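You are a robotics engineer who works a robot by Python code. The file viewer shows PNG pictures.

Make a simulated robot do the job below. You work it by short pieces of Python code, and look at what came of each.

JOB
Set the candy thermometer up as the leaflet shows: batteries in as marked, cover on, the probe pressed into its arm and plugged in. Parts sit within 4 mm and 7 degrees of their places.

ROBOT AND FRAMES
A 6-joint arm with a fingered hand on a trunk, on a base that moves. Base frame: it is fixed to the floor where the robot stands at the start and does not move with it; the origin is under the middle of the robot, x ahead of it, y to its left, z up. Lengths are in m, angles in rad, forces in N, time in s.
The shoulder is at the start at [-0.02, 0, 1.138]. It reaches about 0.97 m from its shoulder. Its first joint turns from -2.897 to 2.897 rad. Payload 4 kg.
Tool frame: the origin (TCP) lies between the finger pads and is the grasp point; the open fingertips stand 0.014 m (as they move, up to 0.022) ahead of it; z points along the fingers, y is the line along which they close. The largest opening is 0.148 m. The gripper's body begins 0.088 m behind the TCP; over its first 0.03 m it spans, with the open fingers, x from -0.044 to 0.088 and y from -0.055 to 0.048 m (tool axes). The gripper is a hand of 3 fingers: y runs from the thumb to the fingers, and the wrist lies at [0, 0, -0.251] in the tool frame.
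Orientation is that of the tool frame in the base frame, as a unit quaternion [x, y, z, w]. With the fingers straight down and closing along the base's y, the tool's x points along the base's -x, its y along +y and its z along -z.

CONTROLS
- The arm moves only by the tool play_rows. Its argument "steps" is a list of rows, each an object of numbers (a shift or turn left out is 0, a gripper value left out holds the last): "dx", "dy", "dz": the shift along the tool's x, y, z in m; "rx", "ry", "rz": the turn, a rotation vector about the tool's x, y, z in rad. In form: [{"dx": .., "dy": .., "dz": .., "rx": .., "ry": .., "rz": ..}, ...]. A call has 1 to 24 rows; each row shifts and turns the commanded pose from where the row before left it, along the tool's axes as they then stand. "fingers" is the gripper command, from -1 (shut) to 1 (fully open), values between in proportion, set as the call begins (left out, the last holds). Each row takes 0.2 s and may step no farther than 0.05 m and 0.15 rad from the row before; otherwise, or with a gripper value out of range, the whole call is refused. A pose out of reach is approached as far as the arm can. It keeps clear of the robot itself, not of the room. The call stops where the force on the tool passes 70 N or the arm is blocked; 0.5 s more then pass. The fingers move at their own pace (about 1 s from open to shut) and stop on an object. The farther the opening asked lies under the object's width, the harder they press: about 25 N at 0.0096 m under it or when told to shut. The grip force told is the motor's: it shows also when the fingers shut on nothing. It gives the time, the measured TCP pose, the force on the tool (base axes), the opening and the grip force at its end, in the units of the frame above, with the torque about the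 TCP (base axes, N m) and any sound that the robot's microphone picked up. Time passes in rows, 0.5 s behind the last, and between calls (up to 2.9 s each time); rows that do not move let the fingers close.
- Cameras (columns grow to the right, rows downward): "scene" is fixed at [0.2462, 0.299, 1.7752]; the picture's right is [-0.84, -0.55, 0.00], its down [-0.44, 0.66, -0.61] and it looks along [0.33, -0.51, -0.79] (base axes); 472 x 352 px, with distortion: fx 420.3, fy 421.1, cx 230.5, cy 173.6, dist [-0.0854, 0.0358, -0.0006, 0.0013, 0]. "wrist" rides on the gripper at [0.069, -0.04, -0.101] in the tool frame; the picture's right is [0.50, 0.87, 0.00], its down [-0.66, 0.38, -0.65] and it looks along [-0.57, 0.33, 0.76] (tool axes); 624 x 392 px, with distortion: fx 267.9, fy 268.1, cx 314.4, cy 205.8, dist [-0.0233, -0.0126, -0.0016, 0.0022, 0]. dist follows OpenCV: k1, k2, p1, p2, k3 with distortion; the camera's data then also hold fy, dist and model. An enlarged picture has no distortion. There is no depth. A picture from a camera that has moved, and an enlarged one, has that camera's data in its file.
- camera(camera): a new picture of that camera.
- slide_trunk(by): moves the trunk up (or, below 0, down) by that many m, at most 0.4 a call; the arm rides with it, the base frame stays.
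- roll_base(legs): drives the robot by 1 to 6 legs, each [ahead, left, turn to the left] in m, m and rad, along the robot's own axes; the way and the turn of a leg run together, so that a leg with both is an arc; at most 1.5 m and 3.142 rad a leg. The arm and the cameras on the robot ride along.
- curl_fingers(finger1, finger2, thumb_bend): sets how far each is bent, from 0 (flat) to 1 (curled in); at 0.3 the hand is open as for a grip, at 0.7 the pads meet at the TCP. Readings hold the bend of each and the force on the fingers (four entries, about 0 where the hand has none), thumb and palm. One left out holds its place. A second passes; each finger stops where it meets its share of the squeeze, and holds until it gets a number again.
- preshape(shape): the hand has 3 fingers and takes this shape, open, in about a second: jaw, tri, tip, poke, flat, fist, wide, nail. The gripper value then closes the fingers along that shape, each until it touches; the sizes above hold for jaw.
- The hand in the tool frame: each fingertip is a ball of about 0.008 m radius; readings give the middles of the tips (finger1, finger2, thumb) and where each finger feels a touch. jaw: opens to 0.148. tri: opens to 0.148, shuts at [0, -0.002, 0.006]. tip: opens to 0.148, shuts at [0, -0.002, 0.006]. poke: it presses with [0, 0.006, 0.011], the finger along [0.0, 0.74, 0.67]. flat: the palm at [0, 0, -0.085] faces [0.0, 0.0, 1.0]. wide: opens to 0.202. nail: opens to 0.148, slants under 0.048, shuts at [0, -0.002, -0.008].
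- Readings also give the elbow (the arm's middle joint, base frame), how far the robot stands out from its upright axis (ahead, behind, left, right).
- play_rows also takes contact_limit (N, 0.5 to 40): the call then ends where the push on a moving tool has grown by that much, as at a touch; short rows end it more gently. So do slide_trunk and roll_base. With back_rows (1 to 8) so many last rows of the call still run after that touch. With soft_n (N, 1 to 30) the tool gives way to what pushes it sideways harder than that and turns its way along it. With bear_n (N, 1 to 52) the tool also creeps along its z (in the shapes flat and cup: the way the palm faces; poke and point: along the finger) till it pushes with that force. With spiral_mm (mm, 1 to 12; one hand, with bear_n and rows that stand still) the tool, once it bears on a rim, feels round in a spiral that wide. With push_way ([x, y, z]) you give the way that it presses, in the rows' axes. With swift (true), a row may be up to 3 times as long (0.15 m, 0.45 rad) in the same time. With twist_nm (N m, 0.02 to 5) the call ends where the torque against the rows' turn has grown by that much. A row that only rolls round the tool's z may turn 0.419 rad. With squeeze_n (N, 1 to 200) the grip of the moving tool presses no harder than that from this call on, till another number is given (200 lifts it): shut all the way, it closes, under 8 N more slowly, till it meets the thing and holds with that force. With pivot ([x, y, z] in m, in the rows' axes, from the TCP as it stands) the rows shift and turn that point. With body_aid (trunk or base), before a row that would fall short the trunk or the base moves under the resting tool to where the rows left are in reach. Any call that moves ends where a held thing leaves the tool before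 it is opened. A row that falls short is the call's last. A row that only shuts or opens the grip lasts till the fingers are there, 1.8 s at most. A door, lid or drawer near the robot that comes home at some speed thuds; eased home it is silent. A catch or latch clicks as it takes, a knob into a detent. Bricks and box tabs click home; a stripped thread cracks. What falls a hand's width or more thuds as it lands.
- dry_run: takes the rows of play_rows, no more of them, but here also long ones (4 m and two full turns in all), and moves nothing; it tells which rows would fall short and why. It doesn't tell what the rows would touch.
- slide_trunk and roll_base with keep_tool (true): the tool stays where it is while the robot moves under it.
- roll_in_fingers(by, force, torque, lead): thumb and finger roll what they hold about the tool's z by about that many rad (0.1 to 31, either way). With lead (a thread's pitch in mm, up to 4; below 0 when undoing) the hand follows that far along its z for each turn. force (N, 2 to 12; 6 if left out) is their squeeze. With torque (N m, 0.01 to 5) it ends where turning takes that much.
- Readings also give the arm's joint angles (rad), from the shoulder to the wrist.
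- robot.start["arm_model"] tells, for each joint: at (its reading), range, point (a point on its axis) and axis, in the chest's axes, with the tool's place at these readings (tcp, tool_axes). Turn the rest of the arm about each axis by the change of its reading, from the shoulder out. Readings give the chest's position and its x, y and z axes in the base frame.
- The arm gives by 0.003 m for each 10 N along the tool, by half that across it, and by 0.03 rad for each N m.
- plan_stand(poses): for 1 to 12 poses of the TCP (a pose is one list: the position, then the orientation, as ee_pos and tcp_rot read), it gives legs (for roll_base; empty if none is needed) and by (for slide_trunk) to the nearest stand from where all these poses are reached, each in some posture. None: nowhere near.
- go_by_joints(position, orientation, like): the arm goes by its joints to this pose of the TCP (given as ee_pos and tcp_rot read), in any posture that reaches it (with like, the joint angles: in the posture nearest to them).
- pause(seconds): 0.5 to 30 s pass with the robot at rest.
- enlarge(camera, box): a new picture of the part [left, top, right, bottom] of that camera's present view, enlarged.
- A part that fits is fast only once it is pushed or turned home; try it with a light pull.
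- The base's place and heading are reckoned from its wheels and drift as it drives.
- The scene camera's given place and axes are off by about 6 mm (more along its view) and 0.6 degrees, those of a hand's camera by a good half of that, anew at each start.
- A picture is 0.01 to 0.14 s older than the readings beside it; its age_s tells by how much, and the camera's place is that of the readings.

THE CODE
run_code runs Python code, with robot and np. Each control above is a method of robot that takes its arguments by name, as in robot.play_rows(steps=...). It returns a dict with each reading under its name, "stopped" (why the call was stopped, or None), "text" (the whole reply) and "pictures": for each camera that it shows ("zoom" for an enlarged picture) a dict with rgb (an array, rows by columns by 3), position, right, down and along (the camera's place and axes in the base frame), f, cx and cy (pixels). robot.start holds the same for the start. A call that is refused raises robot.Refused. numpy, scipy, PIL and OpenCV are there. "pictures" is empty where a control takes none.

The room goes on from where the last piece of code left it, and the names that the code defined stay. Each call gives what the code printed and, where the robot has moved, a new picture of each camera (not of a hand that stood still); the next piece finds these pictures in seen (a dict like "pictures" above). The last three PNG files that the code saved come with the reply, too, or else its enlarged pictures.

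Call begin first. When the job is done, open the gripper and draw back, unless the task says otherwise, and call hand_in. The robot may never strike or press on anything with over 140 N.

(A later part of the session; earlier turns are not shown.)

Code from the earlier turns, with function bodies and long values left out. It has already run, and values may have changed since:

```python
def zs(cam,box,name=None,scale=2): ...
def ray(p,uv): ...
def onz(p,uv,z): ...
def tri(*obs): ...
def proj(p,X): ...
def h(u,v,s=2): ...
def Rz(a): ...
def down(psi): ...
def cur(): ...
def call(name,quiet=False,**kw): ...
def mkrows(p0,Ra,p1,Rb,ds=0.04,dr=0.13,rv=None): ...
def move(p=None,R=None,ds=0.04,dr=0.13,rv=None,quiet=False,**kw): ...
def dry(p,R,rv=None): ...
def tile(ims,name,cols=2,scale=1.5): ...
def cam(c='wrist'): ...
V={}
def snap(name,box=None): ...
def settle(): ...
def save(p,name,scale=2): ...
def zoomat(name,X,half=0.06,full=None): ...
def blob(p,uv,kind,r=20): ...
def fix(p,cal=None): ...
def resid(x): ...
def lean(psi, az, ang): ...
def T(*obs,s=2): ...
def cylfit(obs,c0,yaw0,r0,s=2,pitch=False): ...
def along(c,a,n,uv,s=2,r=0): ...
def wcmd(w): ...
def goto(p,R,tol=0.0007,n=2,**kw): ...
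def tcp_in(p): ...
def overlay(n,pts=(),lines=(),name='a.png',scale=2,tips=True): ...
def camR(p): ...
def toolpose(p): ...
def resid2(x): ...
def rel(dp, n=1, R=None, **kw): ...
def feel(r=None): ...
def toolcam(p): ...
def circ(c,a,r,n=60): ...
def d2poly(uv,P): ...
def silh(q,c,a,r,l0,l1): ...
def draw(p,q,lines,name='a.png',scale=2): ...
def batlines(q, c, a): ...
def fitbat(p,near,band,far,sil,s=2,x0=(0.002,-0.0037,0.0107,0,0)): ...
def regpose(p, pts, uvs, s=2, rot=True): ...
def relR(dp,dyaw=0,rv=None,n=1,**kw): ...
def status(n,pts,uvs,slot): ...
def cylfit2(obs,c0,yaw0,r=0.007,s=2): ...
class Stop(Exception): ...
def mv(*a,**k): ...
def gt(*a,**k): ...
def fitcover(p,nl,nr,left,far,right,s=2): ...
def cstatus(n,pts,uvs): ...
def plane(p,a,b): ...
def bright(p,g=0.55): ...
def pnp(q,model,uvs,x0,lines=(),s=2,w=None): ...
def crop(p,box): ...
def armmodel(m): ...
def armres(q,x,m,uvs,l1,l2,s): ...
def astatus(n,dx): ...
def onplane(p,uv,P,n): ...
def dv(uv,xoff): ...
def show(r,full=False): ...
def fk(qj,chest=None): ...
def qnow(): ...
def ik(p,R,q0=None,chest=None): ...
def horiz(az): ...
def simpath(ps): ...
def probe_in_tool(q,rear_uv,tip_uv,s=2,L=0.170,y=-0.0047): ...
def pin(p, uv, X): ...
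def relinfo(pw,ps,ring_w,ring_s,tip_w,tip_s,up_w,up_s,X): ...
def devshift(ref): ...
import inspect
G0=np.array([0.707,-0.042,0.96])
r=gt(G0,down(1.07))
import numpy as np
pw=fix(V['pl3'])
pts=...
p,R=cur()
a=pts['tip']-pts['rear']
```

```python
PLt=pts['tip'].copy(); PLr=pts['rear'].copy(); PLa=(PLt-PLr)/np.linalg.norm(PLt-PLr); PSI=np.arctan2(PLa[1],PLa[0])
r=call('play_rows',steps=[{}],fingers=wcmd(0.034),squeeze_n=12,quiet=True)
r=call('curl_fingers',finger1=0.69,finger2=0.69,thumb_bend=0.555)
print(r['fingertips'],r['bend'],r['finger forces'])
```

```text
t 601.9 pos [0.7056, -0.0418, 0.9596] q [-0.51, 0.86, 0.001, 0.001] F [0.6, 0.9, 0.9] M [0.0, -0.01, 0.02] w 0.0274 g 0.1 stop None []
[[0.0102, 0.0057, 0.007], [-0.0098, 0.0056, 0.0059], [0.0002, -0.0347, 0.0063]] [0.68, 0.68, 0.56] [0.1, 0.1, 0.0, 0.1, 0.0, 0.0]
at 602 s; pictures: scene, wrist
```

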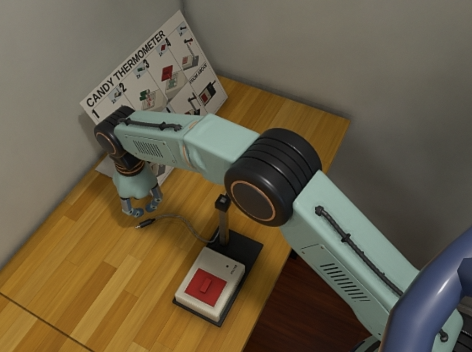

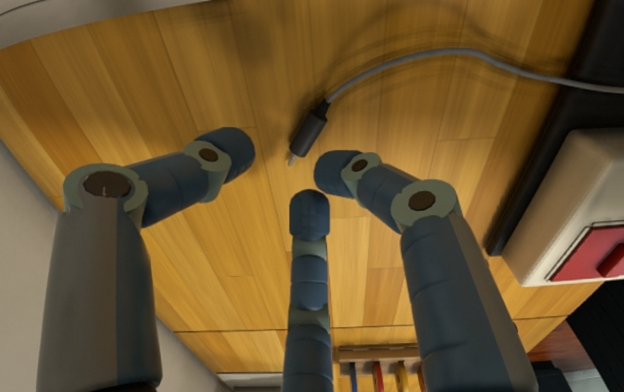

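```python
r=call('curl_fingers',finger1=0.705,finger2=0.705)
print(r['fingertips'],r['bend'])
Rg=down(PSI)
Cg=PLr+PLa*0.0100
Pg=Cg-Rg.apply([0,-0.0145,0]); Pg[2]=0.896
print(Pg)
r=gt(Pg+np.array([0,0,0.017]),Rg)
p=snap('pl4',[230,130,390,230]); save(bright(V['pl4']) if False else V['pl4'],'a.png',2)
```

```text
t 602.8 pos [0.7056, -0.0418, 0.9596] q [-0.51, 0.86, 0.001, 0.001] F [0.0, -0.1, 0.5] M [-0.05, -0.02, 0.02] w 0.025 g 0.0 stop None []
[[0.0068, 0.0039, 0.006], [-0.0075, 0.0035, 0.0056], [0.0002, -0.0347, 0.0063]] [0.7, 0.69, 0.56]
[ 0.6937 -0.0351  0.896 ]
t 605.0 pos [0.6943, -0.0343, 0.9125] q [-0.515, 0.857, 0.001, 0.0] F [0.8, 0.3, 0.5] M [-0.02, -0.02, 0.01] w 0.025 g 0.1 stop None []
at 605 s; pictures: scene, wrist, a.png
```

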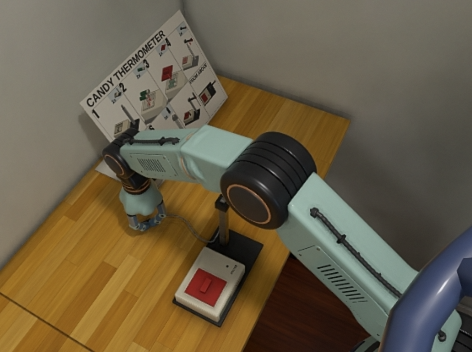

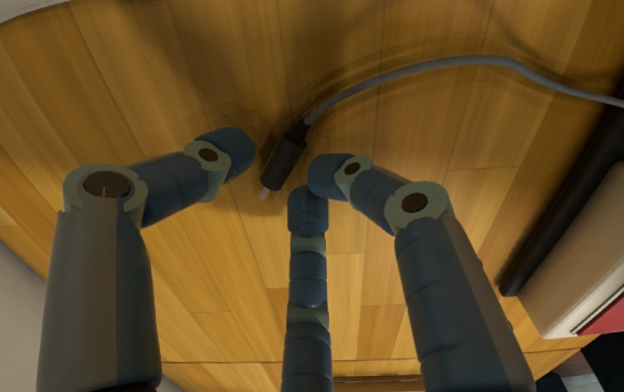

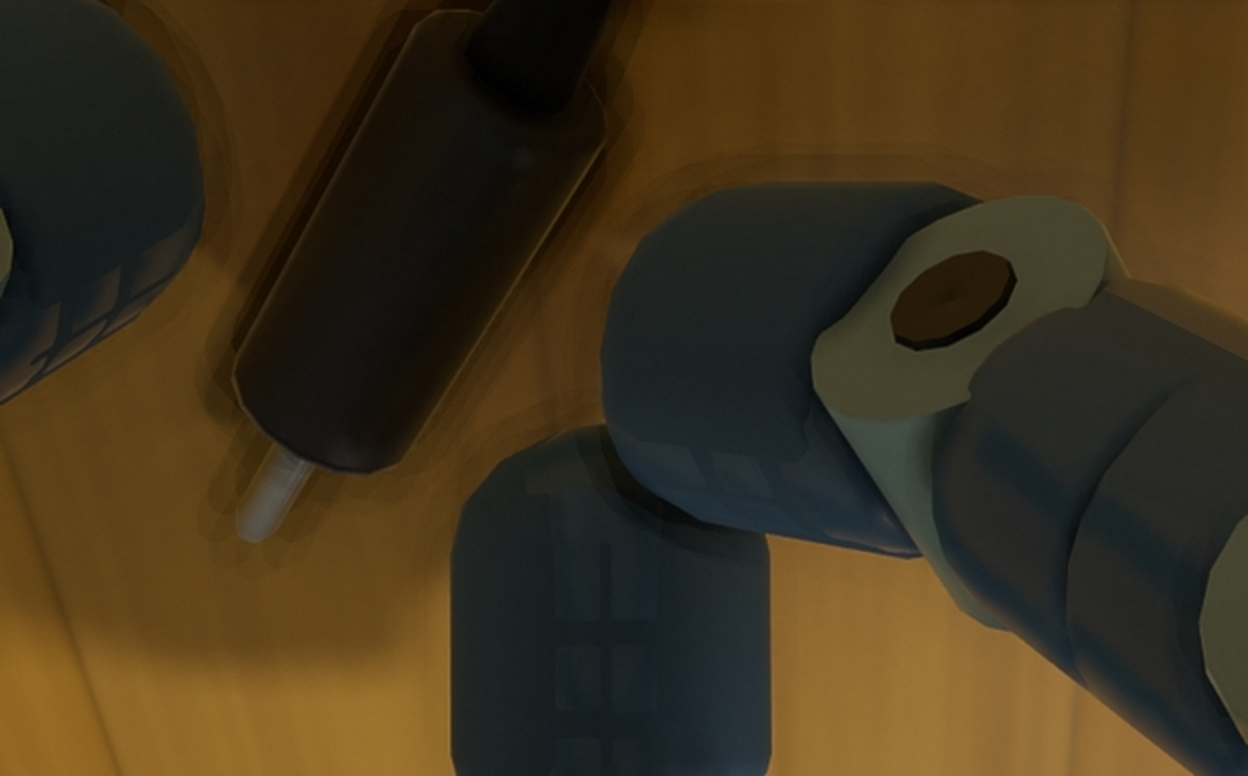

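```python
pw=fix(V['pl4']); p,R=cur()
for k,uv in dict(tip=(253,526),fl=(234,378),fr=(400,462),rl=(418,20),rr=(606,140)).items():
    v=onz(pw,h(*uv),0.8895); print(k,v,R.inv().apply(v-p))
r=rel([0,0,-0.012],n=2,contact_limit=2.5)
r=rel([0,0,-0.007],n=7,contact_limit=2.0)
print(r['fingertips'],r['finger forces'])
```

```text
tip [ 0.7214 -0.0132  0.8895] [-0.0313 -0.014   0.023 ]
fl [ 0.7214 -0.0264  0.8895] [-0.0197 -0.0203  0.023 ]
fr [ 0.7103 -0.0195  0.8895] [-0.0205 -0.0072  0.023 ]
rl [ 0.7076 -0.0535  0.8895] [ 0.0107 -0.0208  0.023 ]
rr [ 0.6959 -0.0457  0.8895] [ 0.0093 -0.0068  0.023 ]
t 605.9 pos [0.6951, -0.0346, 0.8996] q [-0.515, 0.857, 0.001, 0.0] F [-0.5, -0.9, -0.2] M [0.02, 0.0, 0.0] w 0.025 g 0.0 stop None []
t 607.9 pos [0.6938, -0.0357, 0.8946] q [-0.515, 0.857, 0.001, 0.0] F [0.3, 0.0, 0.1] M [0.03, 0.0, 0.04] w 0.0251 g 0.0 stop stopped in row 7: the force on the tool changed by as much as was asked; the commanded pose now lies on the row's line, as far along as the tool got []
[[0.0068, 0.0039, 0.006], [-0.007, 0.0043, 0.0057], [0.0002, -0.0347, 0.0063]] [0.0, 0.0, 0.0, 0.0, 0.1, 0.0]
at 608 s; pictures: scene, wrist
```

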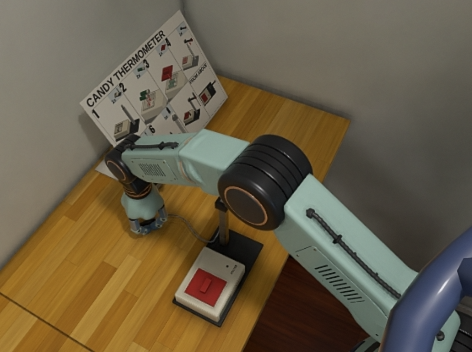

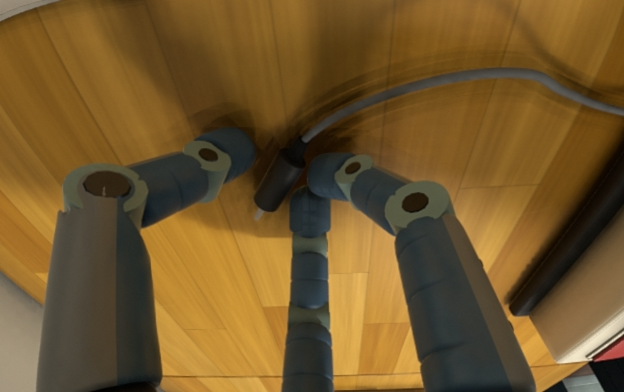

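```python
p,R=cur()
r=rel(R.apply([-0.0012,-0.002,0])+np.array([0,0,0.0002]),n=2)
r=call('curl_fingers',finger1=0.705,finger2=0.705,thumb_bend=0.705)
print(r['fingertips'],r['bend'],r['finger forces'])
r=call('pause',seconds=0.5)
print(r['text'])
p=snap('pl5',[230,130,390,230]); save(V['pl5'],'a.png',2)
```

```text
t 608.8 pos [0.6965, -0.0344, 0.8951] q [-0.515, 0.857, 0.001, 0.0] F [-0.4, 0.8, -0.6] M [0.02, 0.04, -0.02] w 0.0251 g 0.0 stop None []
t 610.0 pos [0.6977, -0.0351, 0.9002] q [-0.512, 0.859, -0.006, 0.003] F [2.5, -1.4, 7.8] M [-0.09, -0.23, 0.04] w 0.0147 g 4.1 stop None []
[[0.0068, 0.0039, 0.006], [-0.007, 0.0043, 0.0057], [0.0002, -0.0237, 0.0107]] [0.7, 0.7, 0.66] [0.1, 0.0, 0.1, 0.1, 7.7, 0.0]
t 610.6 pos [0.6977, -0.035, 0.9001] q [-0.512, 0.859, -0.006, 0.003] F [2.2, -1.8, 7.5] M [-0.11, -0.23, 0.01] w 0.0141 g 4.2 stop None []
time: 610.6
ee_pos: [0.6977, -0.035, 0.9001]
tcp_rot: [-0.512, 0.859, -0.006, 0.003]
ft_force: [2.2, -1.8, 7.5]
mean force: [2.37, -1.91, 7.3]
moment: [-0.11, -0.23, 0.01]
gripper_width: 0.0141
grip_force: 4.2
shape: fingers
bend: [0.7, 0.7, 0.66]
finger forces: [0.0, 0.1, 0.0, 0.0, 7.8, 0.0]
fingertips: [[0.0068, 0.0039, 0.006], [-0.007, 0.0043, 0.0057], [0.0002, -0.0237, 0.0107]]
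touch: [-, -, [0.0003, -0.0266, 0.0192]]
joint angles: [0.058, 0.853, 0.0, 1.204, 0.0, 0.953, -2.7]
elbow: [0.3887, -0.0147, 1.3128]
trunk travel left (down, up): [-0.285, 0.032]
robot x, y, heading: [0.0778, 0.0039, -0.0]
stands out: [0.673, 0.27, 0.357, 0.26]
chest position: [0.029, 0.0009, 1.1407]
chest axes: [[0.9927, 0.0021, -0.1204], [-0.0021, 1.0, 0.0001], [0.1204, 0.0001, 0.9927]]
at 611 s; pictures: scene, wrist, a.png
```

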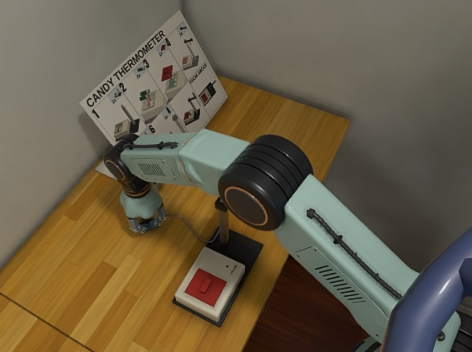

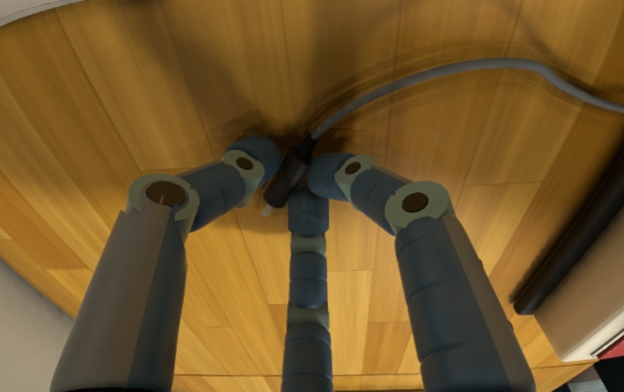

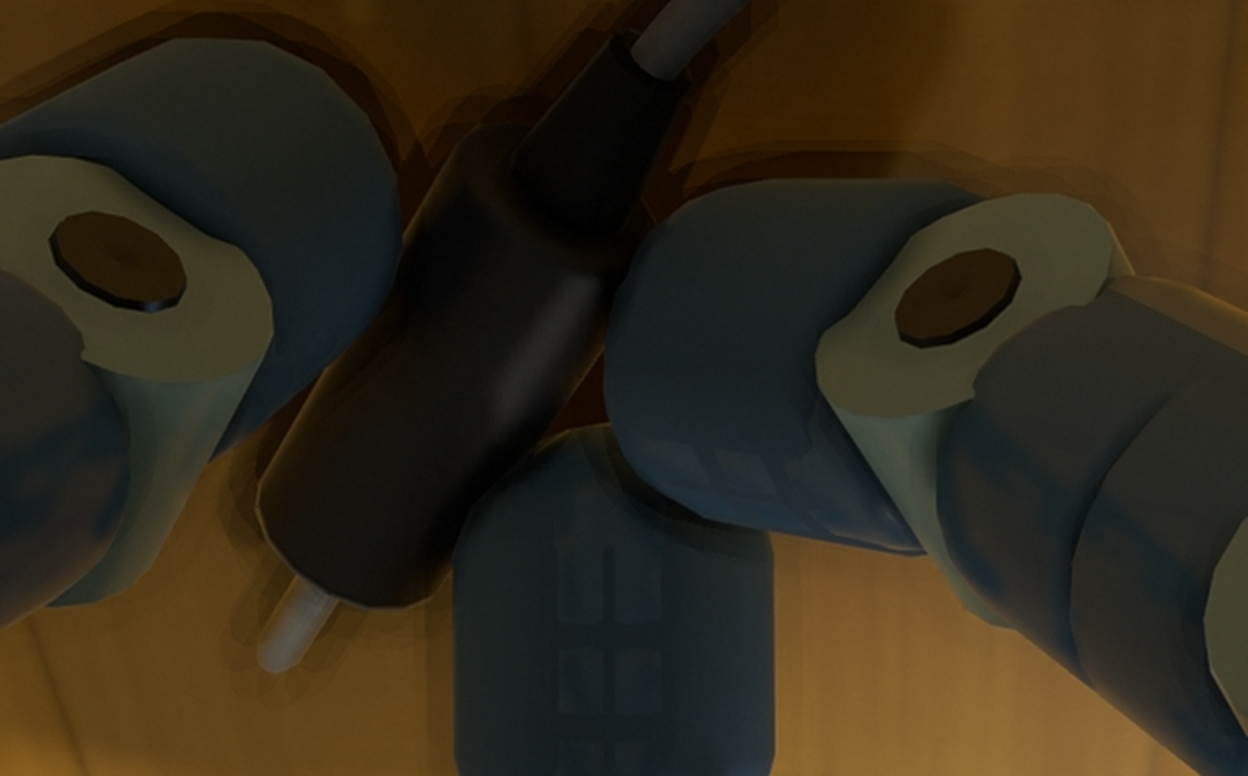

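```python
r=rel([0,0,0.008],n=2)
print(r['fingertips'],r['bend'],r['finger forces'])
r=call('curl_fingers',thumb_bend=0.565)
print(r['fingertips'],r['bend'],r['finger forces'])
r=rel([0,0,0.006],n=2)
p=snap('pl6',[230,115,390,215]); save(V['pl6'],'a.png',2)
```

```text
t 611.4 pos [0.6959, -0.0353, 0.9049] q [-0.512, 0.859, -0.002, 0.0] F [0.0, -0.2, -0.2] M [0.01, 0.01, 0.0] w 0.0116 g 3.0 stop None []
[[0.0092, 0.0051, 0.0071], [-0.0072, 0.0049, 0.0057], [0.0007, -0.0196, 0.0095]] [0.69, 0.7, 0.68] [2.0, 1.8, 0.1, 0.0, 2.5, 0.1]
t 612.6 pos [0.6958, -0.0353, 0.9049] q [-0.512, 0.859, -0.001, 0.0] F [0.1, -1.0, -0.1] M [0.01, 0.05, -0.02] w 0.0228 g 0.0 stop None []
[[0.0071, 0.0031, 0.0054], [-0.0068, 0.0032, 0.0068], [-0.0001, -0.0342, 0.0071]] [0.7, 0.7, 0.57] [0.0, 0.0, 0.1, 0.0, 0.1, 0.0]
t 613.5 pos [0.6964, -0.0344, 0.9097] q [-0.512, 0.859, -0.001, 0.0] F [-0.4, -0.5, 0.0] M [0.0, 0.0, -0.01] w 0.0229 g 0.1 stop None []
at 613 s; pictures: scene, wrist, a.png
```

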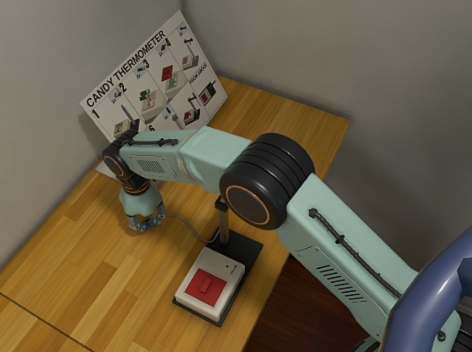

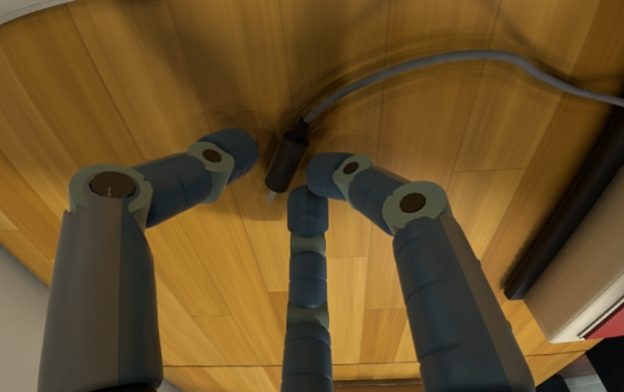

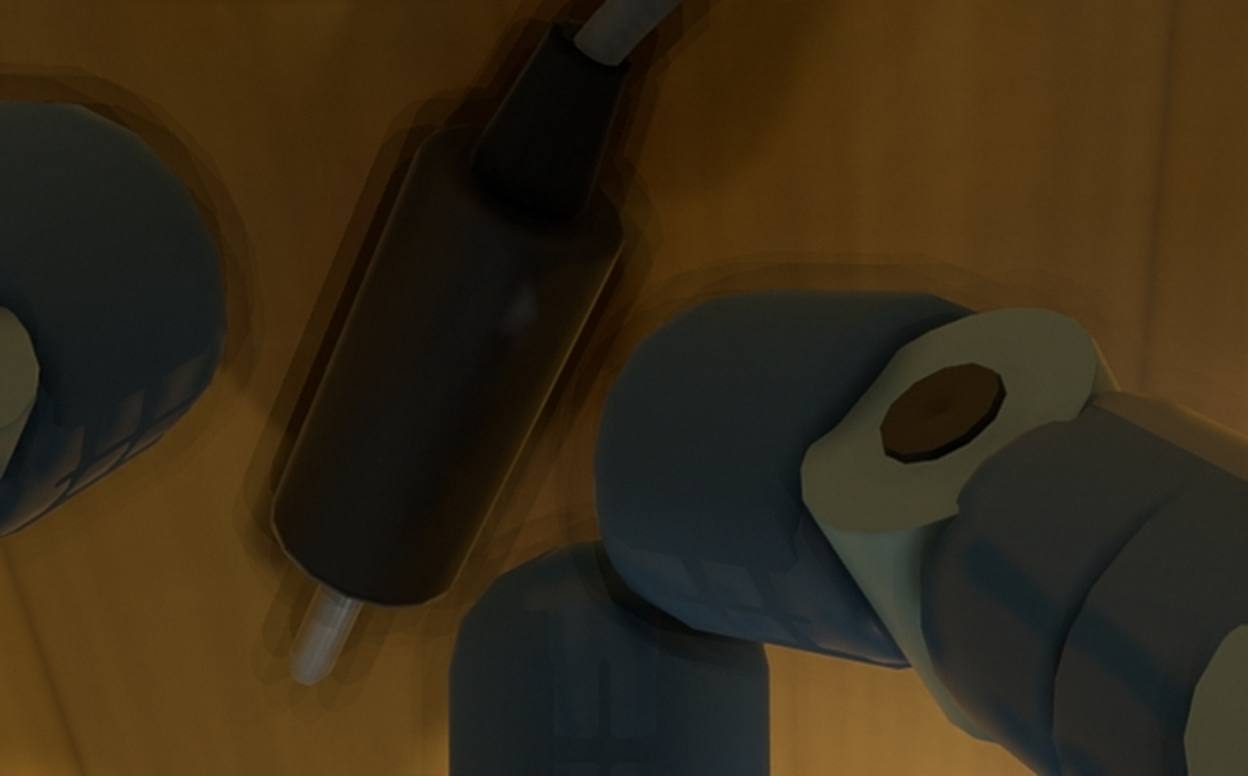

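```python
pw=fix(V['pl6']); p,R=cur()
pts={}
for k,uv in dict(tip=(309,668),fl=(272,518),fr=(448,592),rl=(420,146),rr=(623,240),rel=(592,47)).items():
    v=onz(pw,h(*uv),0.8895); pts[k]=v; print(k,v,R.inv().apply(v-p))
PLt=pts['tip']; PLr=(pts['rl']+pts['rr'])/2; PLa=(PLt-PLr)/np.linalg.norm(PLt-PLr); PSI=np.arctan2(PLa[1],PLa[0]); print(PSI)
Rg=down(PSI); Cg=PLr+PLa*0.0110
Pg=Cg-Rg.apply([0,-0.0135,0]); Pg[2]=0.896
r=gt(Pg+np.array([0,0,0.014]),Rg)
r=gt(Pg+np.array([0,0,0.003]),Rg,contact_limit=2.5)
p=snap('pl7',[230,130,390,230]); save(V['pl7'],'a.png',2)
```

```text
tip [ 0.7179 -0.0132  0.8895] [-0.029  -0.0088  0.0202]
fl [ 0.7194 -0.0265  0.8895] [-0.018  -0.0164  0.0202]
fr [ 0.7075 -0.0204  0.8895] [-0.0176 -0.0031  0.0202]
rl [ 0.708  -0.0542  0.8895] [ 0.0118 -0.0196  0.0202]
rr [ 0.6956 -0.0483  0.8895] [ 0.0126 -0.0059  0.0202]
rel [ 0.6977 -0.0606  0.8895] [ 0.0225 -0.0136  0.0202]
1.1701727146102985
t 615.2 pos [0.6934, -0.0371, 0.9099] q [-0.552, 0.834, -0.001, 0.0] F [-0.1, 0.3, -0.1] M [-0.02, 0.05, -0.01] w 0.0229 g 0.1 stop None []
t 617.2 pos [0.6943, -0.0365, 0.8995] q [-0.551, 0.834, 0.002, 0.001] F [0.1, 0.5, 0.5] M [0.01, 0.0, 0.0] w 0.0229 g 0.1 stop None []
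at 617 s; pictures: scene, wrist, a.png
```

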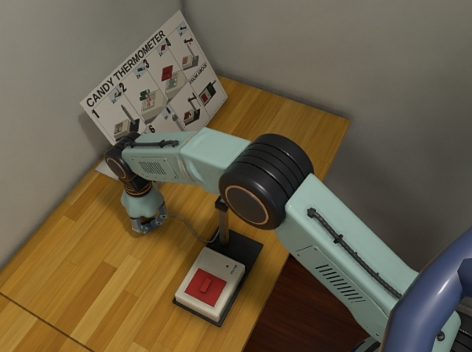

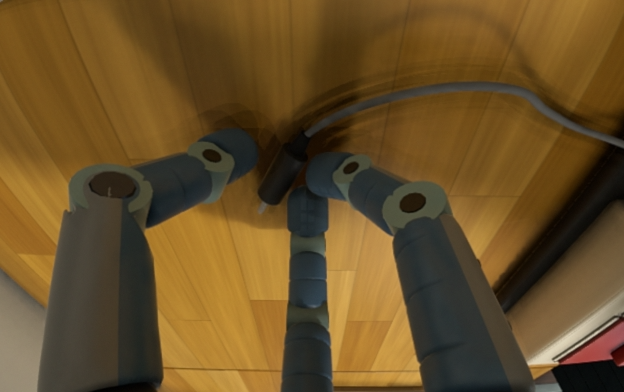

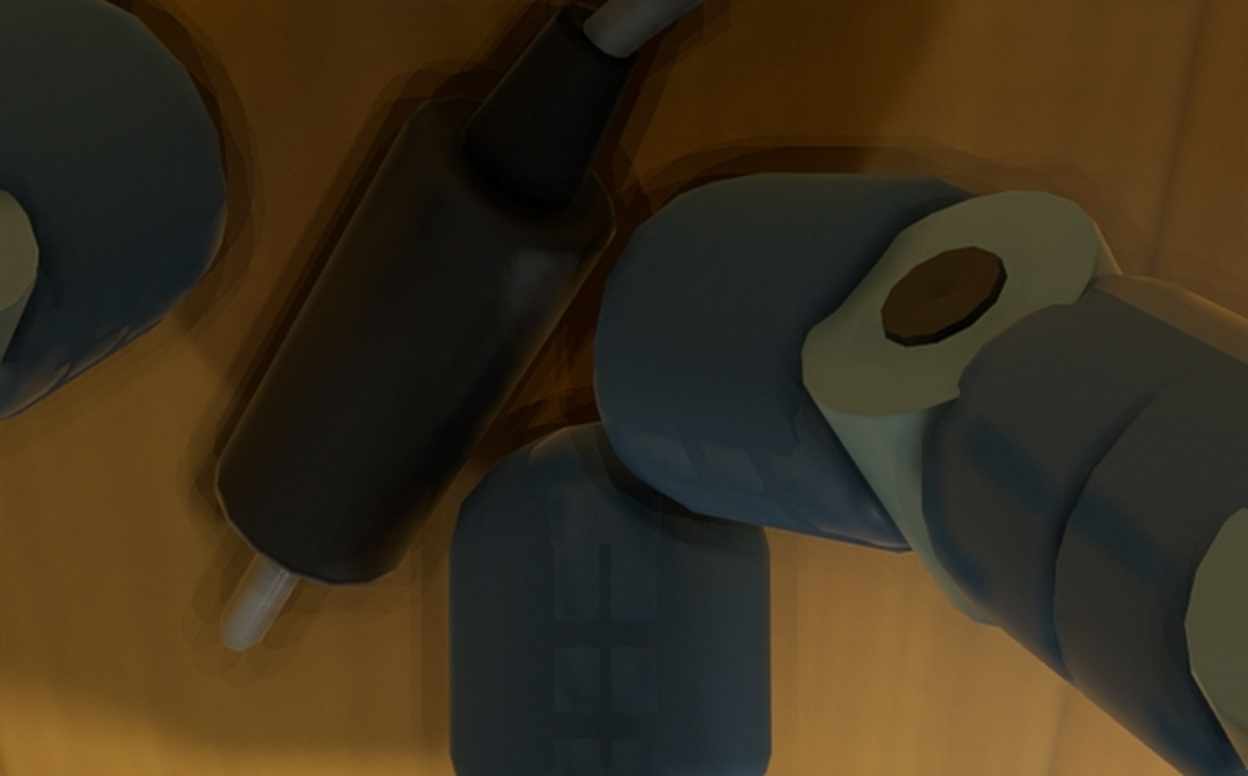

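```python
p,R=cur()
r=rel([0,0,0.8965-p[2]],n=3,contact_limit=2.0)
r=call('play_rows',steps=[{}]*6,fingers=-1,squeeze_n=8)
print(r['text'])
p=snap('pl8',[230,130,390,230]); save(V['pl8'],'a.png',2)
```

```text
t 618.1 pos [0.6946, -0.037, 0.8969] q [-0.551, 0.834, 0.002, -0.001] F [0.5, 0.2, -0.2] M [0.01, 0.03, -0.01] w 0.0229 g 0.0 stop None []
t 620.2 pos [0.6945, -0.037, 0.8968] q [-0.551, 0.834, 0.002, -0.001] F [-0.1, 0.0, -0.5] M [0.01, -0.03, 0.01] w 0.011 g 8.3 stop None []
time: 620.2
ee_pos: [0.6945, -0.037, 0.8968]
tcp_rot: [-0.551, 0.834, 0.002, -0.001]
ft_force: [-0.1, 0.0, -0.5]
mean force: [0.11, 0.03, -0.04]
moment: [0.01, -0.03, 0.01]
gripper_width: 0.011
grip_force: 8.3
shape: jaw
bend: [0.71, 0.7, 0.62]
finger forces: [0.1, 0.0, 0.0, 0.1, 6.4, 0.0]
fingertips: [[0.0048, 0.0021, 0.0062], [-0.0052, 0.0025, 0.0072], [0.0004, -0.0232, 0.0058]]
touch: [-, -, [-0.0002, -0.0179, 0.0084]]
joint angles: [0.065, 0.859, 0.0, 1.199, 0.014, 0.969, -2.81]
elbow: [0.39, -0.0207, 1.3164]
joints allow a turn about the tool's z of: [5.76, -0.175]
trunk travel left (down, up): [-0.285, 0.032]
robot x, y, heading: [0.0778, 0.0039, -0.0]
stands out: [0.678, 0.27, 0.357, 0.26]
chest position: [0.0293, 0.001, 1.1407]
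chest axes: [[0.9927, 0.0021, -0.1207], [-0.0021, 1.0, 0.0], [0.1207, 0.0003, 0.9927]]
at 620 s; pictures: scene, wrist, a.png
```

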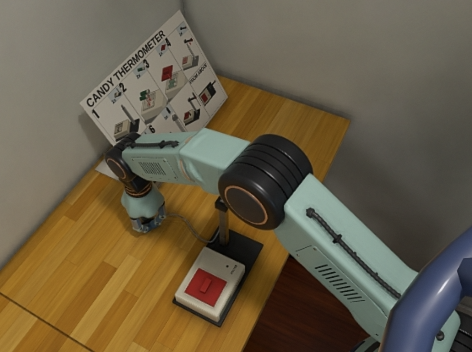

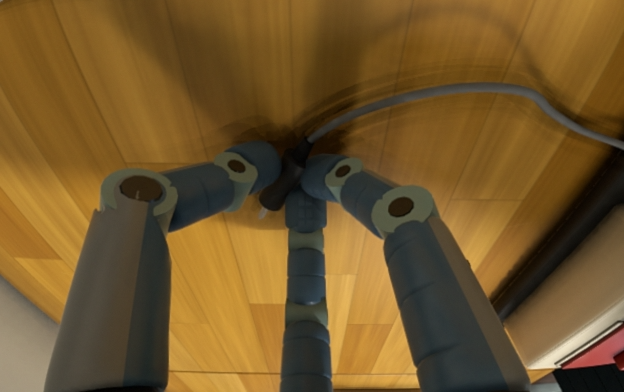

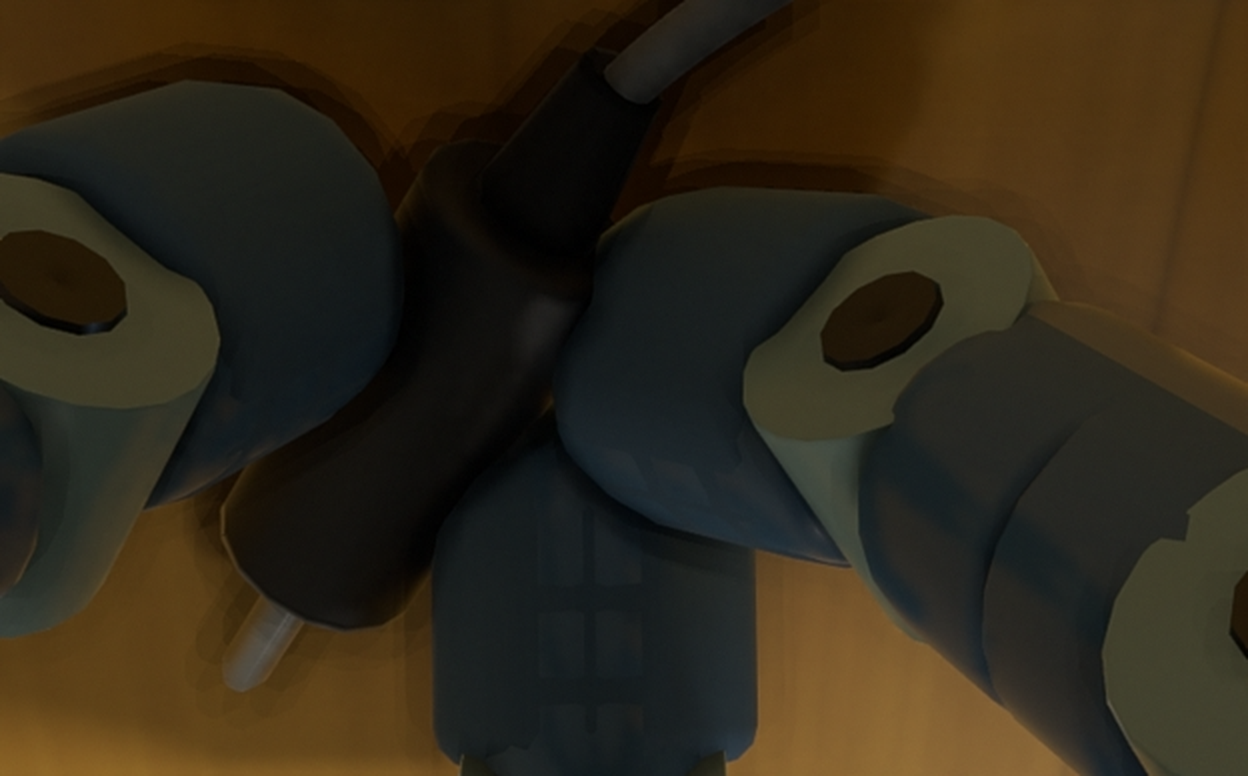

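```python
r=rel([0,0,0.012],n=4)
r=call('play_rows',steps=[{}]*3,fingers=-1,squeeze_n=12)
print(r['fingertips'],r['bend'],r['finger forces'],r.get('touch'))
p=snap('pl9',[230,130,390,230]); save(V['pl9'],'a.png',2)
ps=zs('scene',[120,195,180,240],'b.png'); V['pl9s']=ps
```

```text
t 621.4 pos [0.6951, -0.0359, 0.9098] q [-0.551, 0.834, 0.002, -0.001] F [0.0, 0.3, 0.3] M [-0.03, -0.01, 0.01] w 0.011 g 8.0 stop None []
t 622.2 pos [0.6951, -0.036, 0.9095] q [-0.551, 0.834, 0.002, -0.001] F [0.5, -0.8, 0.0] M [0.02, 0.0, -0.02] w 0.012 g 12.0 stop None []
[[0.0048, 0.0021, 0.0062], [-0.0067, 0.002, 0.0056], [0.0005, -0.0216, 0.0051]] [0.71, 0.71, 0.62] [0.1, 0.0, 0.1, 0.0, 9.8, 0.1] [None, None, [0.0002, -0.0165, 0.0069]]
at 622 s; pictures: scene, wrist, a.png, b.png
```

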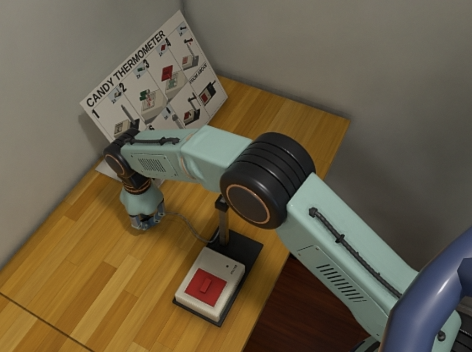

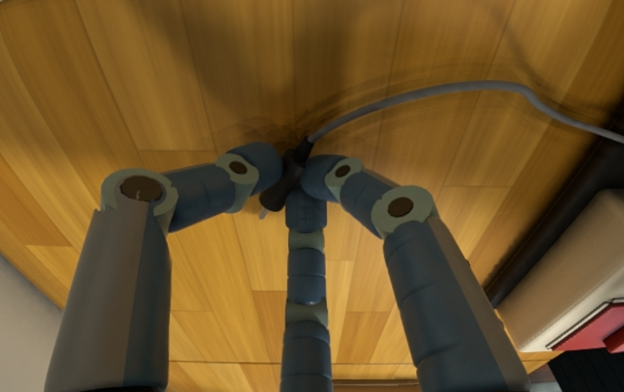

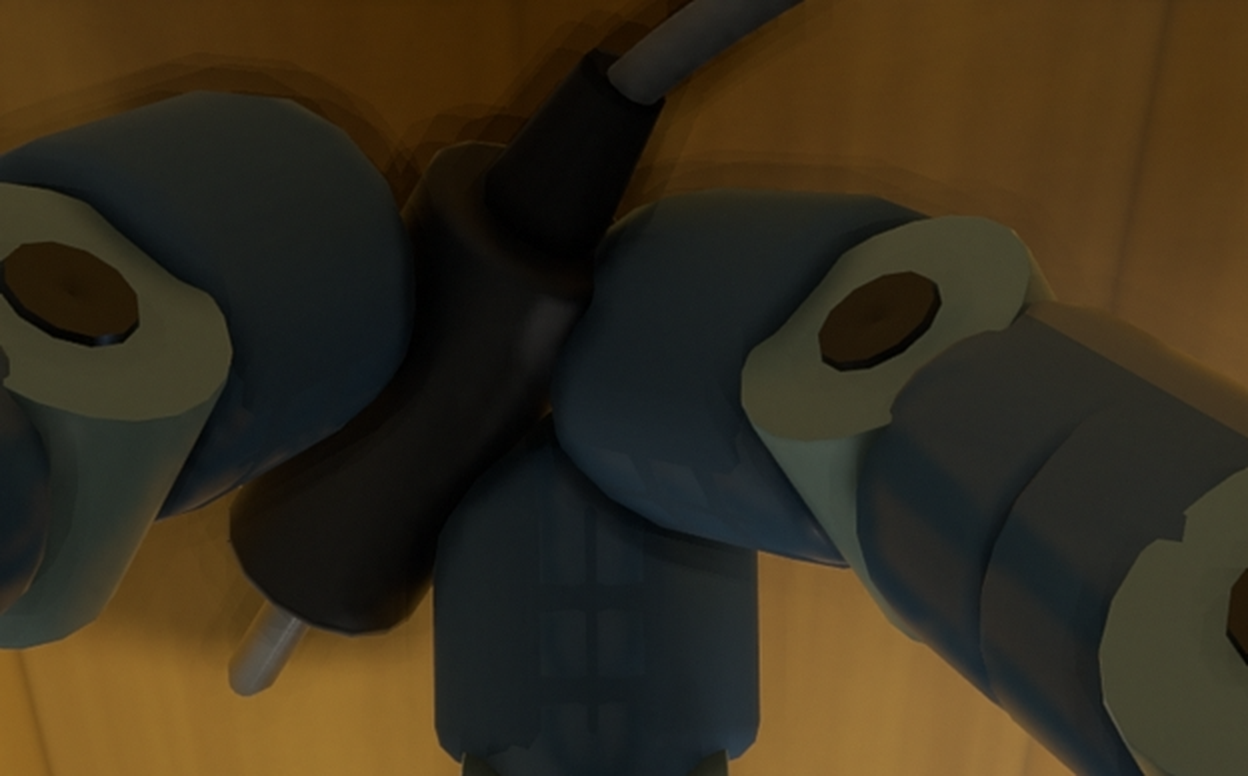

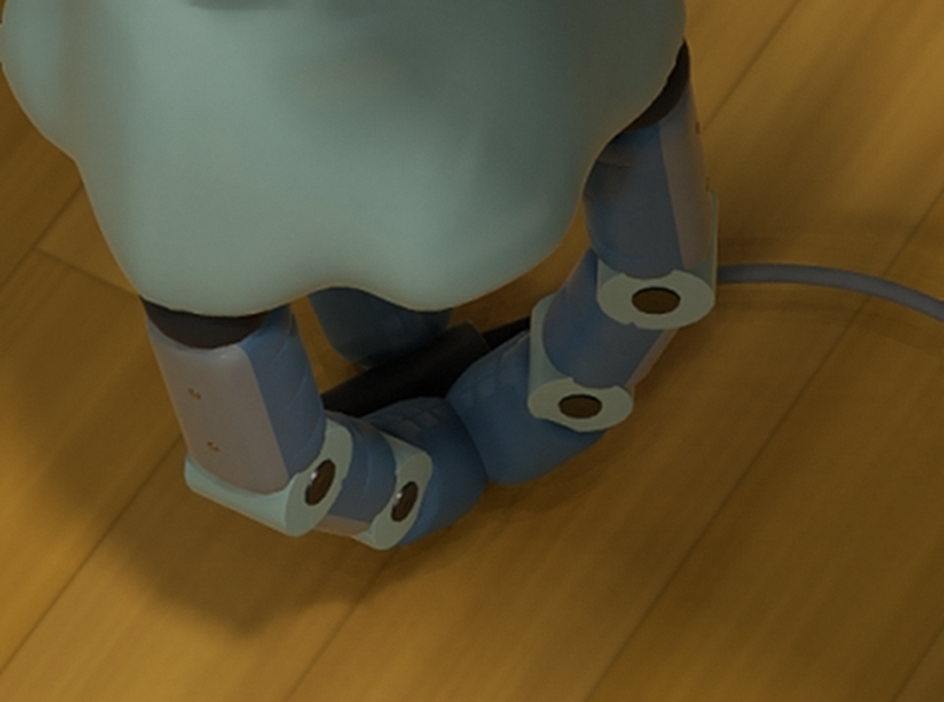

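```python
r=mv(np.array([0.685,-0.02,0.96]),down(PSI),ds=0.02)
r=mv(np.array([0.655,0.02,1.02]),down(PSI),ds=0.025)
print(r['fingertips'],r['finger forces'],r.get('touch'))
r=call('play_rows',steps=[{'rz':0.14}]*10)
print(r['fingertips'],r['finger forces'],r.get('touch'),r['joint angles'])
p=snap('pl10',[230,130,390,230]); save(V['pl10'],'a.png',1)
ps=zs('scene',[90,130,290,280],'b.png')
```

```text
t 623.3 pos [0.6846, -0.0211, 0.9596] q [-0.551, 0.834, 0.002, -0.001] F [0.2, 0.8, -0.4] M [0.0, 0.02, -0.05] w 0.0119 g 11.8 stop None []
t 624.5 pos [0.6536, 0.0217, 1.0204] q [-0.555, 0.832, -0.003, 0.001] F [-0.3, 0.4, 0.1] M [0.01, 0.01, 0.0] w 0.0119 g 11.7 stop None []
[[0.0048, 0.0021, 0.0062], [-0.0061, 0.001, 0.0057], [0.0005, -0.0216, 0.0051]] [0.0, 0.0, 0.0, 0.1, 9.6, 0.0] [None, None, [-0.0002, -0.0165, 0.0074]]
t 626.9 pos [0.6537, 0.0212, 1.0202] q [0.113, 0.994, -0.004, 0.004] F [-0.3, 0.1, 0.0] M [-0.02, 0.01, 0.02] w 0.0119 g 11.7 stop None []
[[0.0048, 0.0021, 0.0062], [-0.0061, 0.001, 0.0057], [0.0005, -0.0216, 0.0051]] [0.0, 0.1, 0.0, 0.0, 9.7, 0.0] [None, None, [0.0, -0.0166, 0.0068]] [-0.035, 0.581, 0.0, 1.353, -0.014, 1.082, -1.302]
at 627 s; pictures: scene, wrist, a.png, b.png
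```

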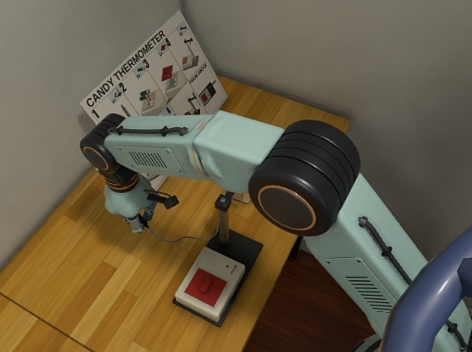

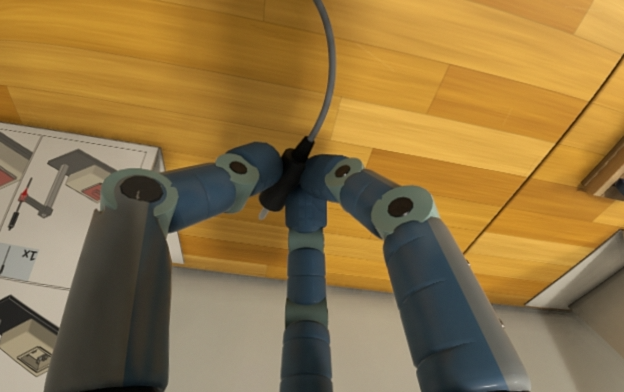

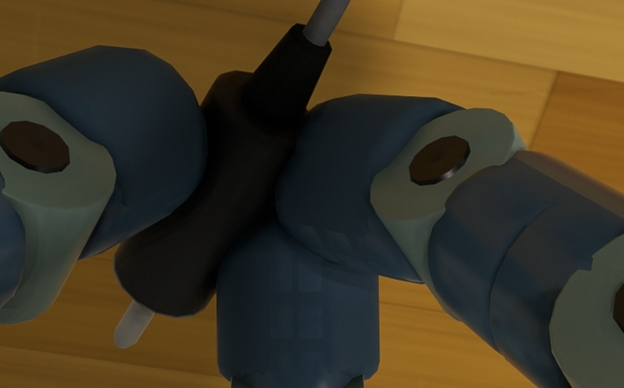

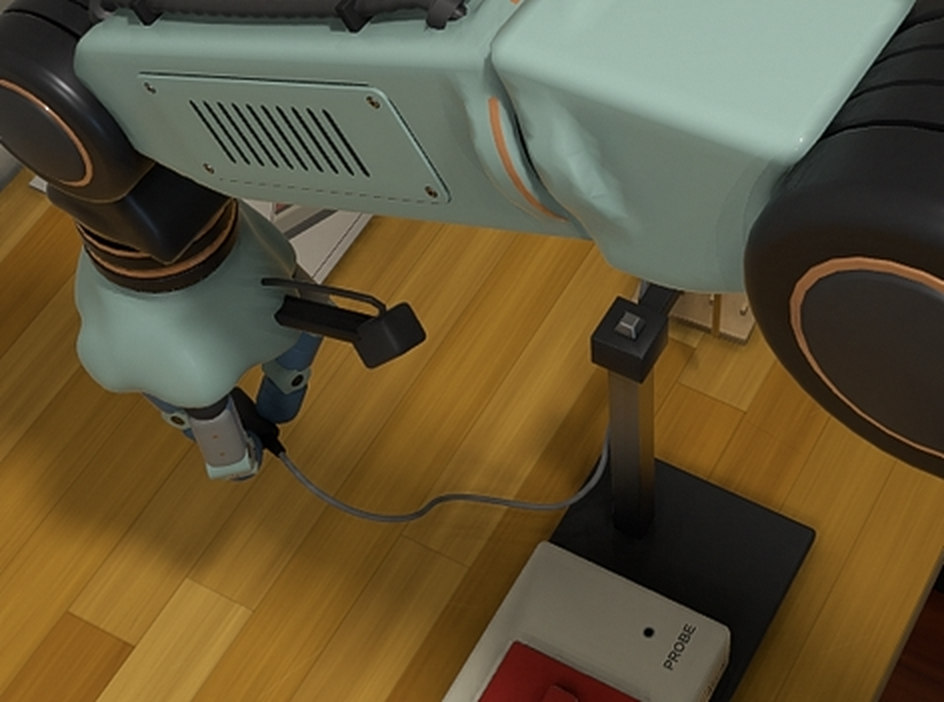

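```python
r=rel([-0.005,-0.02,0.0],n=2)
r=call('play_rows',steps=[{'rz':0.14}]*10)
print(r['fingertips'],r['finger forces'],r.get('touch'),r['joint angles'])
p=snap('pl11',[230,130,390,230]); save(V['pl11'],'a.png',1)
ps=zs('scene',[90,130,290,280],'b.png')
```

```text
t 627.8 pos [0.6483, 0.0001, 1.0203] q [0.112, 0.994, -0.004, 0.004] F [-0.3, -0.2, -0.5] M [0.03, 0.02, 0.02] w 0.0119 g 12.2 stop None []
t 630.2 pos [0.6489, 0.0003, 1.0194] q [0.726, 0.688, -0.001, 0.0] F [-0.5, 0.3, -0.5] M [-0.01, -0.02, 0.01] w 0.0119 g 12.0 stop None []
[[0.0048, 0.0021, 0.0062], [-0.0061, 0.001, 0.0057], [0.0005, -0.0216, 0.0051]] [0.0, 0.0, 0.0, 0.0, 9.4, 0.1] [None, None, [0.0002, -0.0176, 0.0076]] [0.002, 0.569, 0.0, 1.375, -0.003, 1.075, 0.054]
at 630 s; pictures: scene, wrist, a.png, b.png
```

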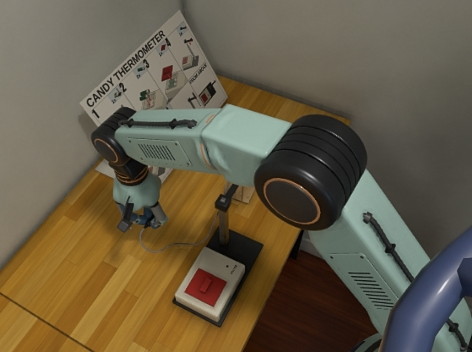

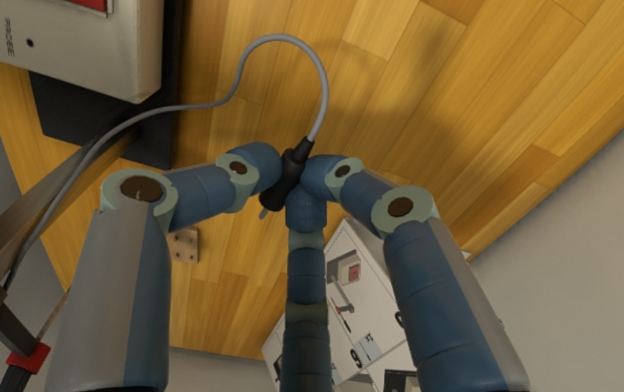

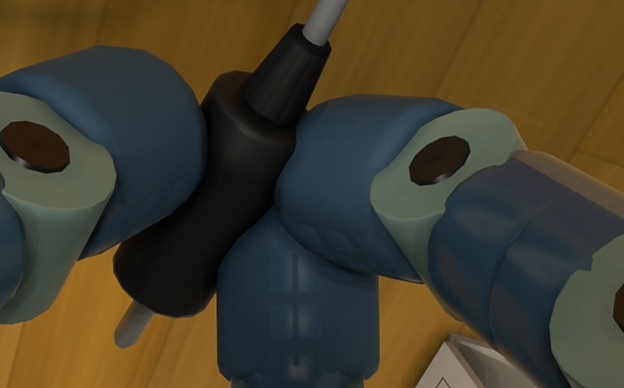

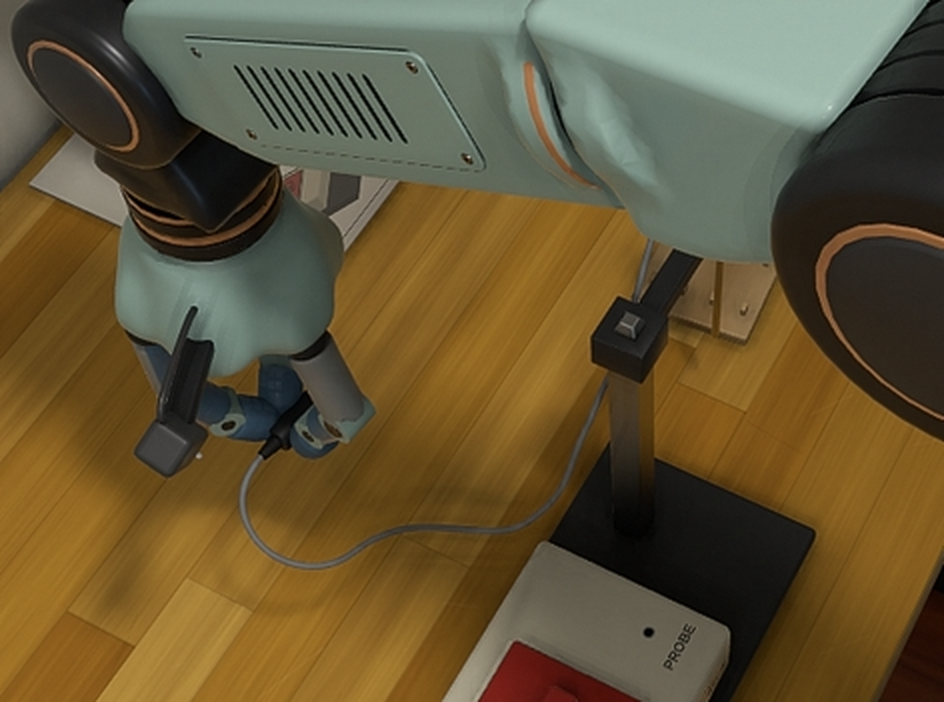

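```python
r=call('play_rows',steps=[{'rz':0.149}]*10)
print(r['fingertips'],r['finger forces'],r.get('touch'),r['joint angles'])
r=call('roll_base',legs=[[-0.08,0,0]],keep_tool=True)
print(r['robot x, y, heading'],r['joint angles'])
p=snap('pl12',[230,130,390,230]); save(V['pl12'],'a.png',1)
ps=zs('scene',[90,130,290,280],'b.png')
```

```text
t 632.5 pos [0.6492, 0.0, 1.0198] q [1.0, 0.012, 0.002, 0.001] F [0.0, -0.2, 0.9] M [0.01, 0.0, -0.04] w 0.0119 g 11.8 stop None []
[[0.0048, 0.0021, 0.0062], [-0.0061, 0.001, 0.0057], [0.0005, -0.0216, 0.0051]] [0.0, 0.0, 0.0, 0.1, 9.4, 0.1] [None, None, [-0.0007, -0.0171, 0.0077]] [0.003, 0.567, 0.0, 1.381, -0.002, 1.068, 1.546]
t 634.6 pos [0.65, 0.0011, 1.0194] q [1.0, 0.015, 0.003, 0.002] F [0.3, 0.3, -0.5] M [-0.02, -0.03, -0.01] w 0.0119 g 12.1 stop None []
[0.0031, 0.0017, -0.003] [0.002, 0.822, 0.0, 0.895, -0.002, 1.297, 1.543]
at 635 s; pictures: scene, wrist, a.png, b.png
```

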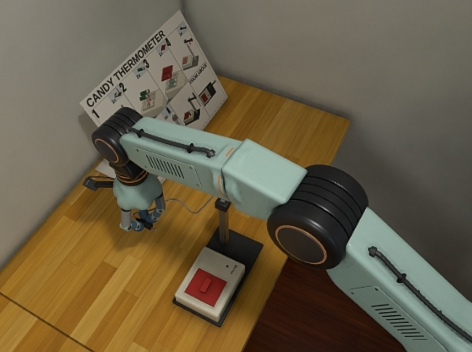

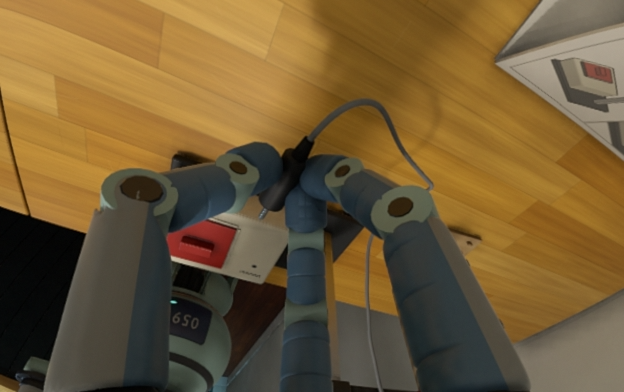

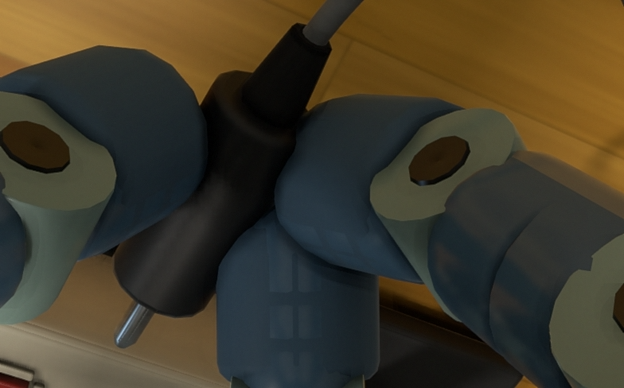

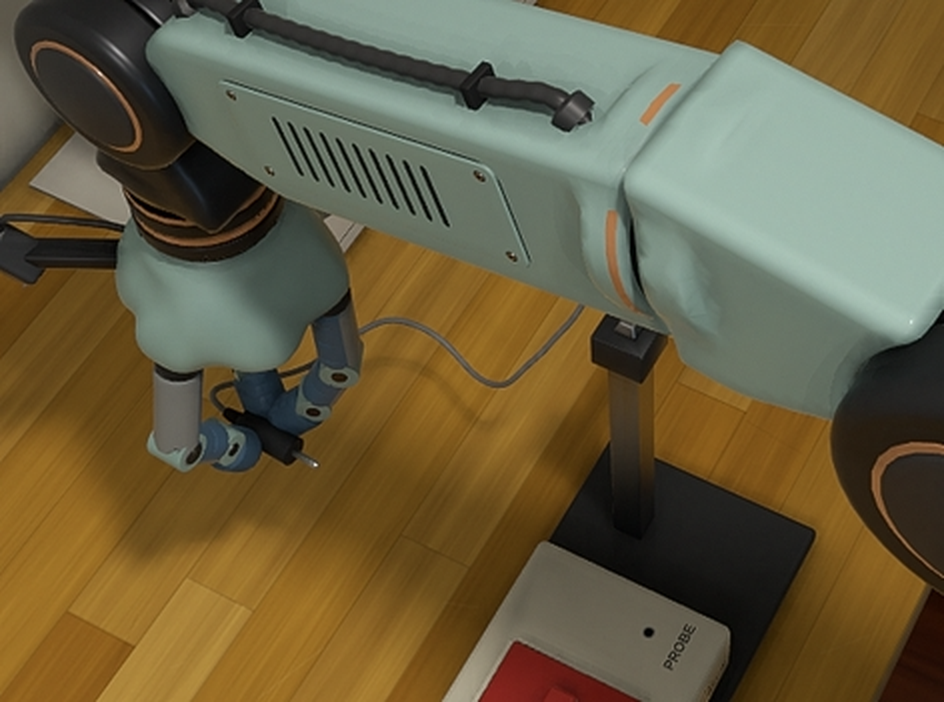

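```python
r=gt(np.array([0.65,0.02,1.035]),down(-np.pi+0.028))
tgt=np.array([0.64,0.02,1.035])
d=dry(tgt,horiz(0.028))
if 'every row' in d['text']:
    r=mv(tgt,horiz(0.028),dr=0.09)
    print(r['fingertips'],r['finger forces'],r.get('touch'),r['joint angles'])
p=snap('pl13',[230,130,390,230]); save(V['pl13'],'a.png',1)
ps=zs('scene',[90,130,290,280],'b.png')
```

```text
t 636.4 pos [0.6513, 0.0198, 1.0351] q [1.0, 0.015, -0.002, 0.004] F [0.8, 0.3, -1.0] M [-0.01, 0.0, -0.02] w 0.0119 g 11.9 stop None []
every row is in reach
fingertips at the last pose, as now bent (base frame): [[0.647, 0.018, 1.039], [0.646, 0.019, 1.028], [0.644, 0.042, 1.034]]
t 640.5 pos [0.6395, 0.0181, 1.0351] q [0.708, 0.008, 0.706, -0.01] F [-0.2, -0.3, 0.3] M [0.03, 0.0, 0.02] w 0.0119 g 11.8 stop None []
[[0.0053, 0.0009, 0.0068], [-0.0061, 0.001, 0.0057], [0.0005, -0.0216, 0.0051]] [0.0, 0.0, 0.0, 0.1, 8.9, 0.1] [None, None, [-0.0005, -0.017, 0.0067]] [-0.026, 0.696, 0.0, 2.114, 0.003, -1.358, 1.569]
at 641 s; pictures: scene, wrist, a.png, b.png
```

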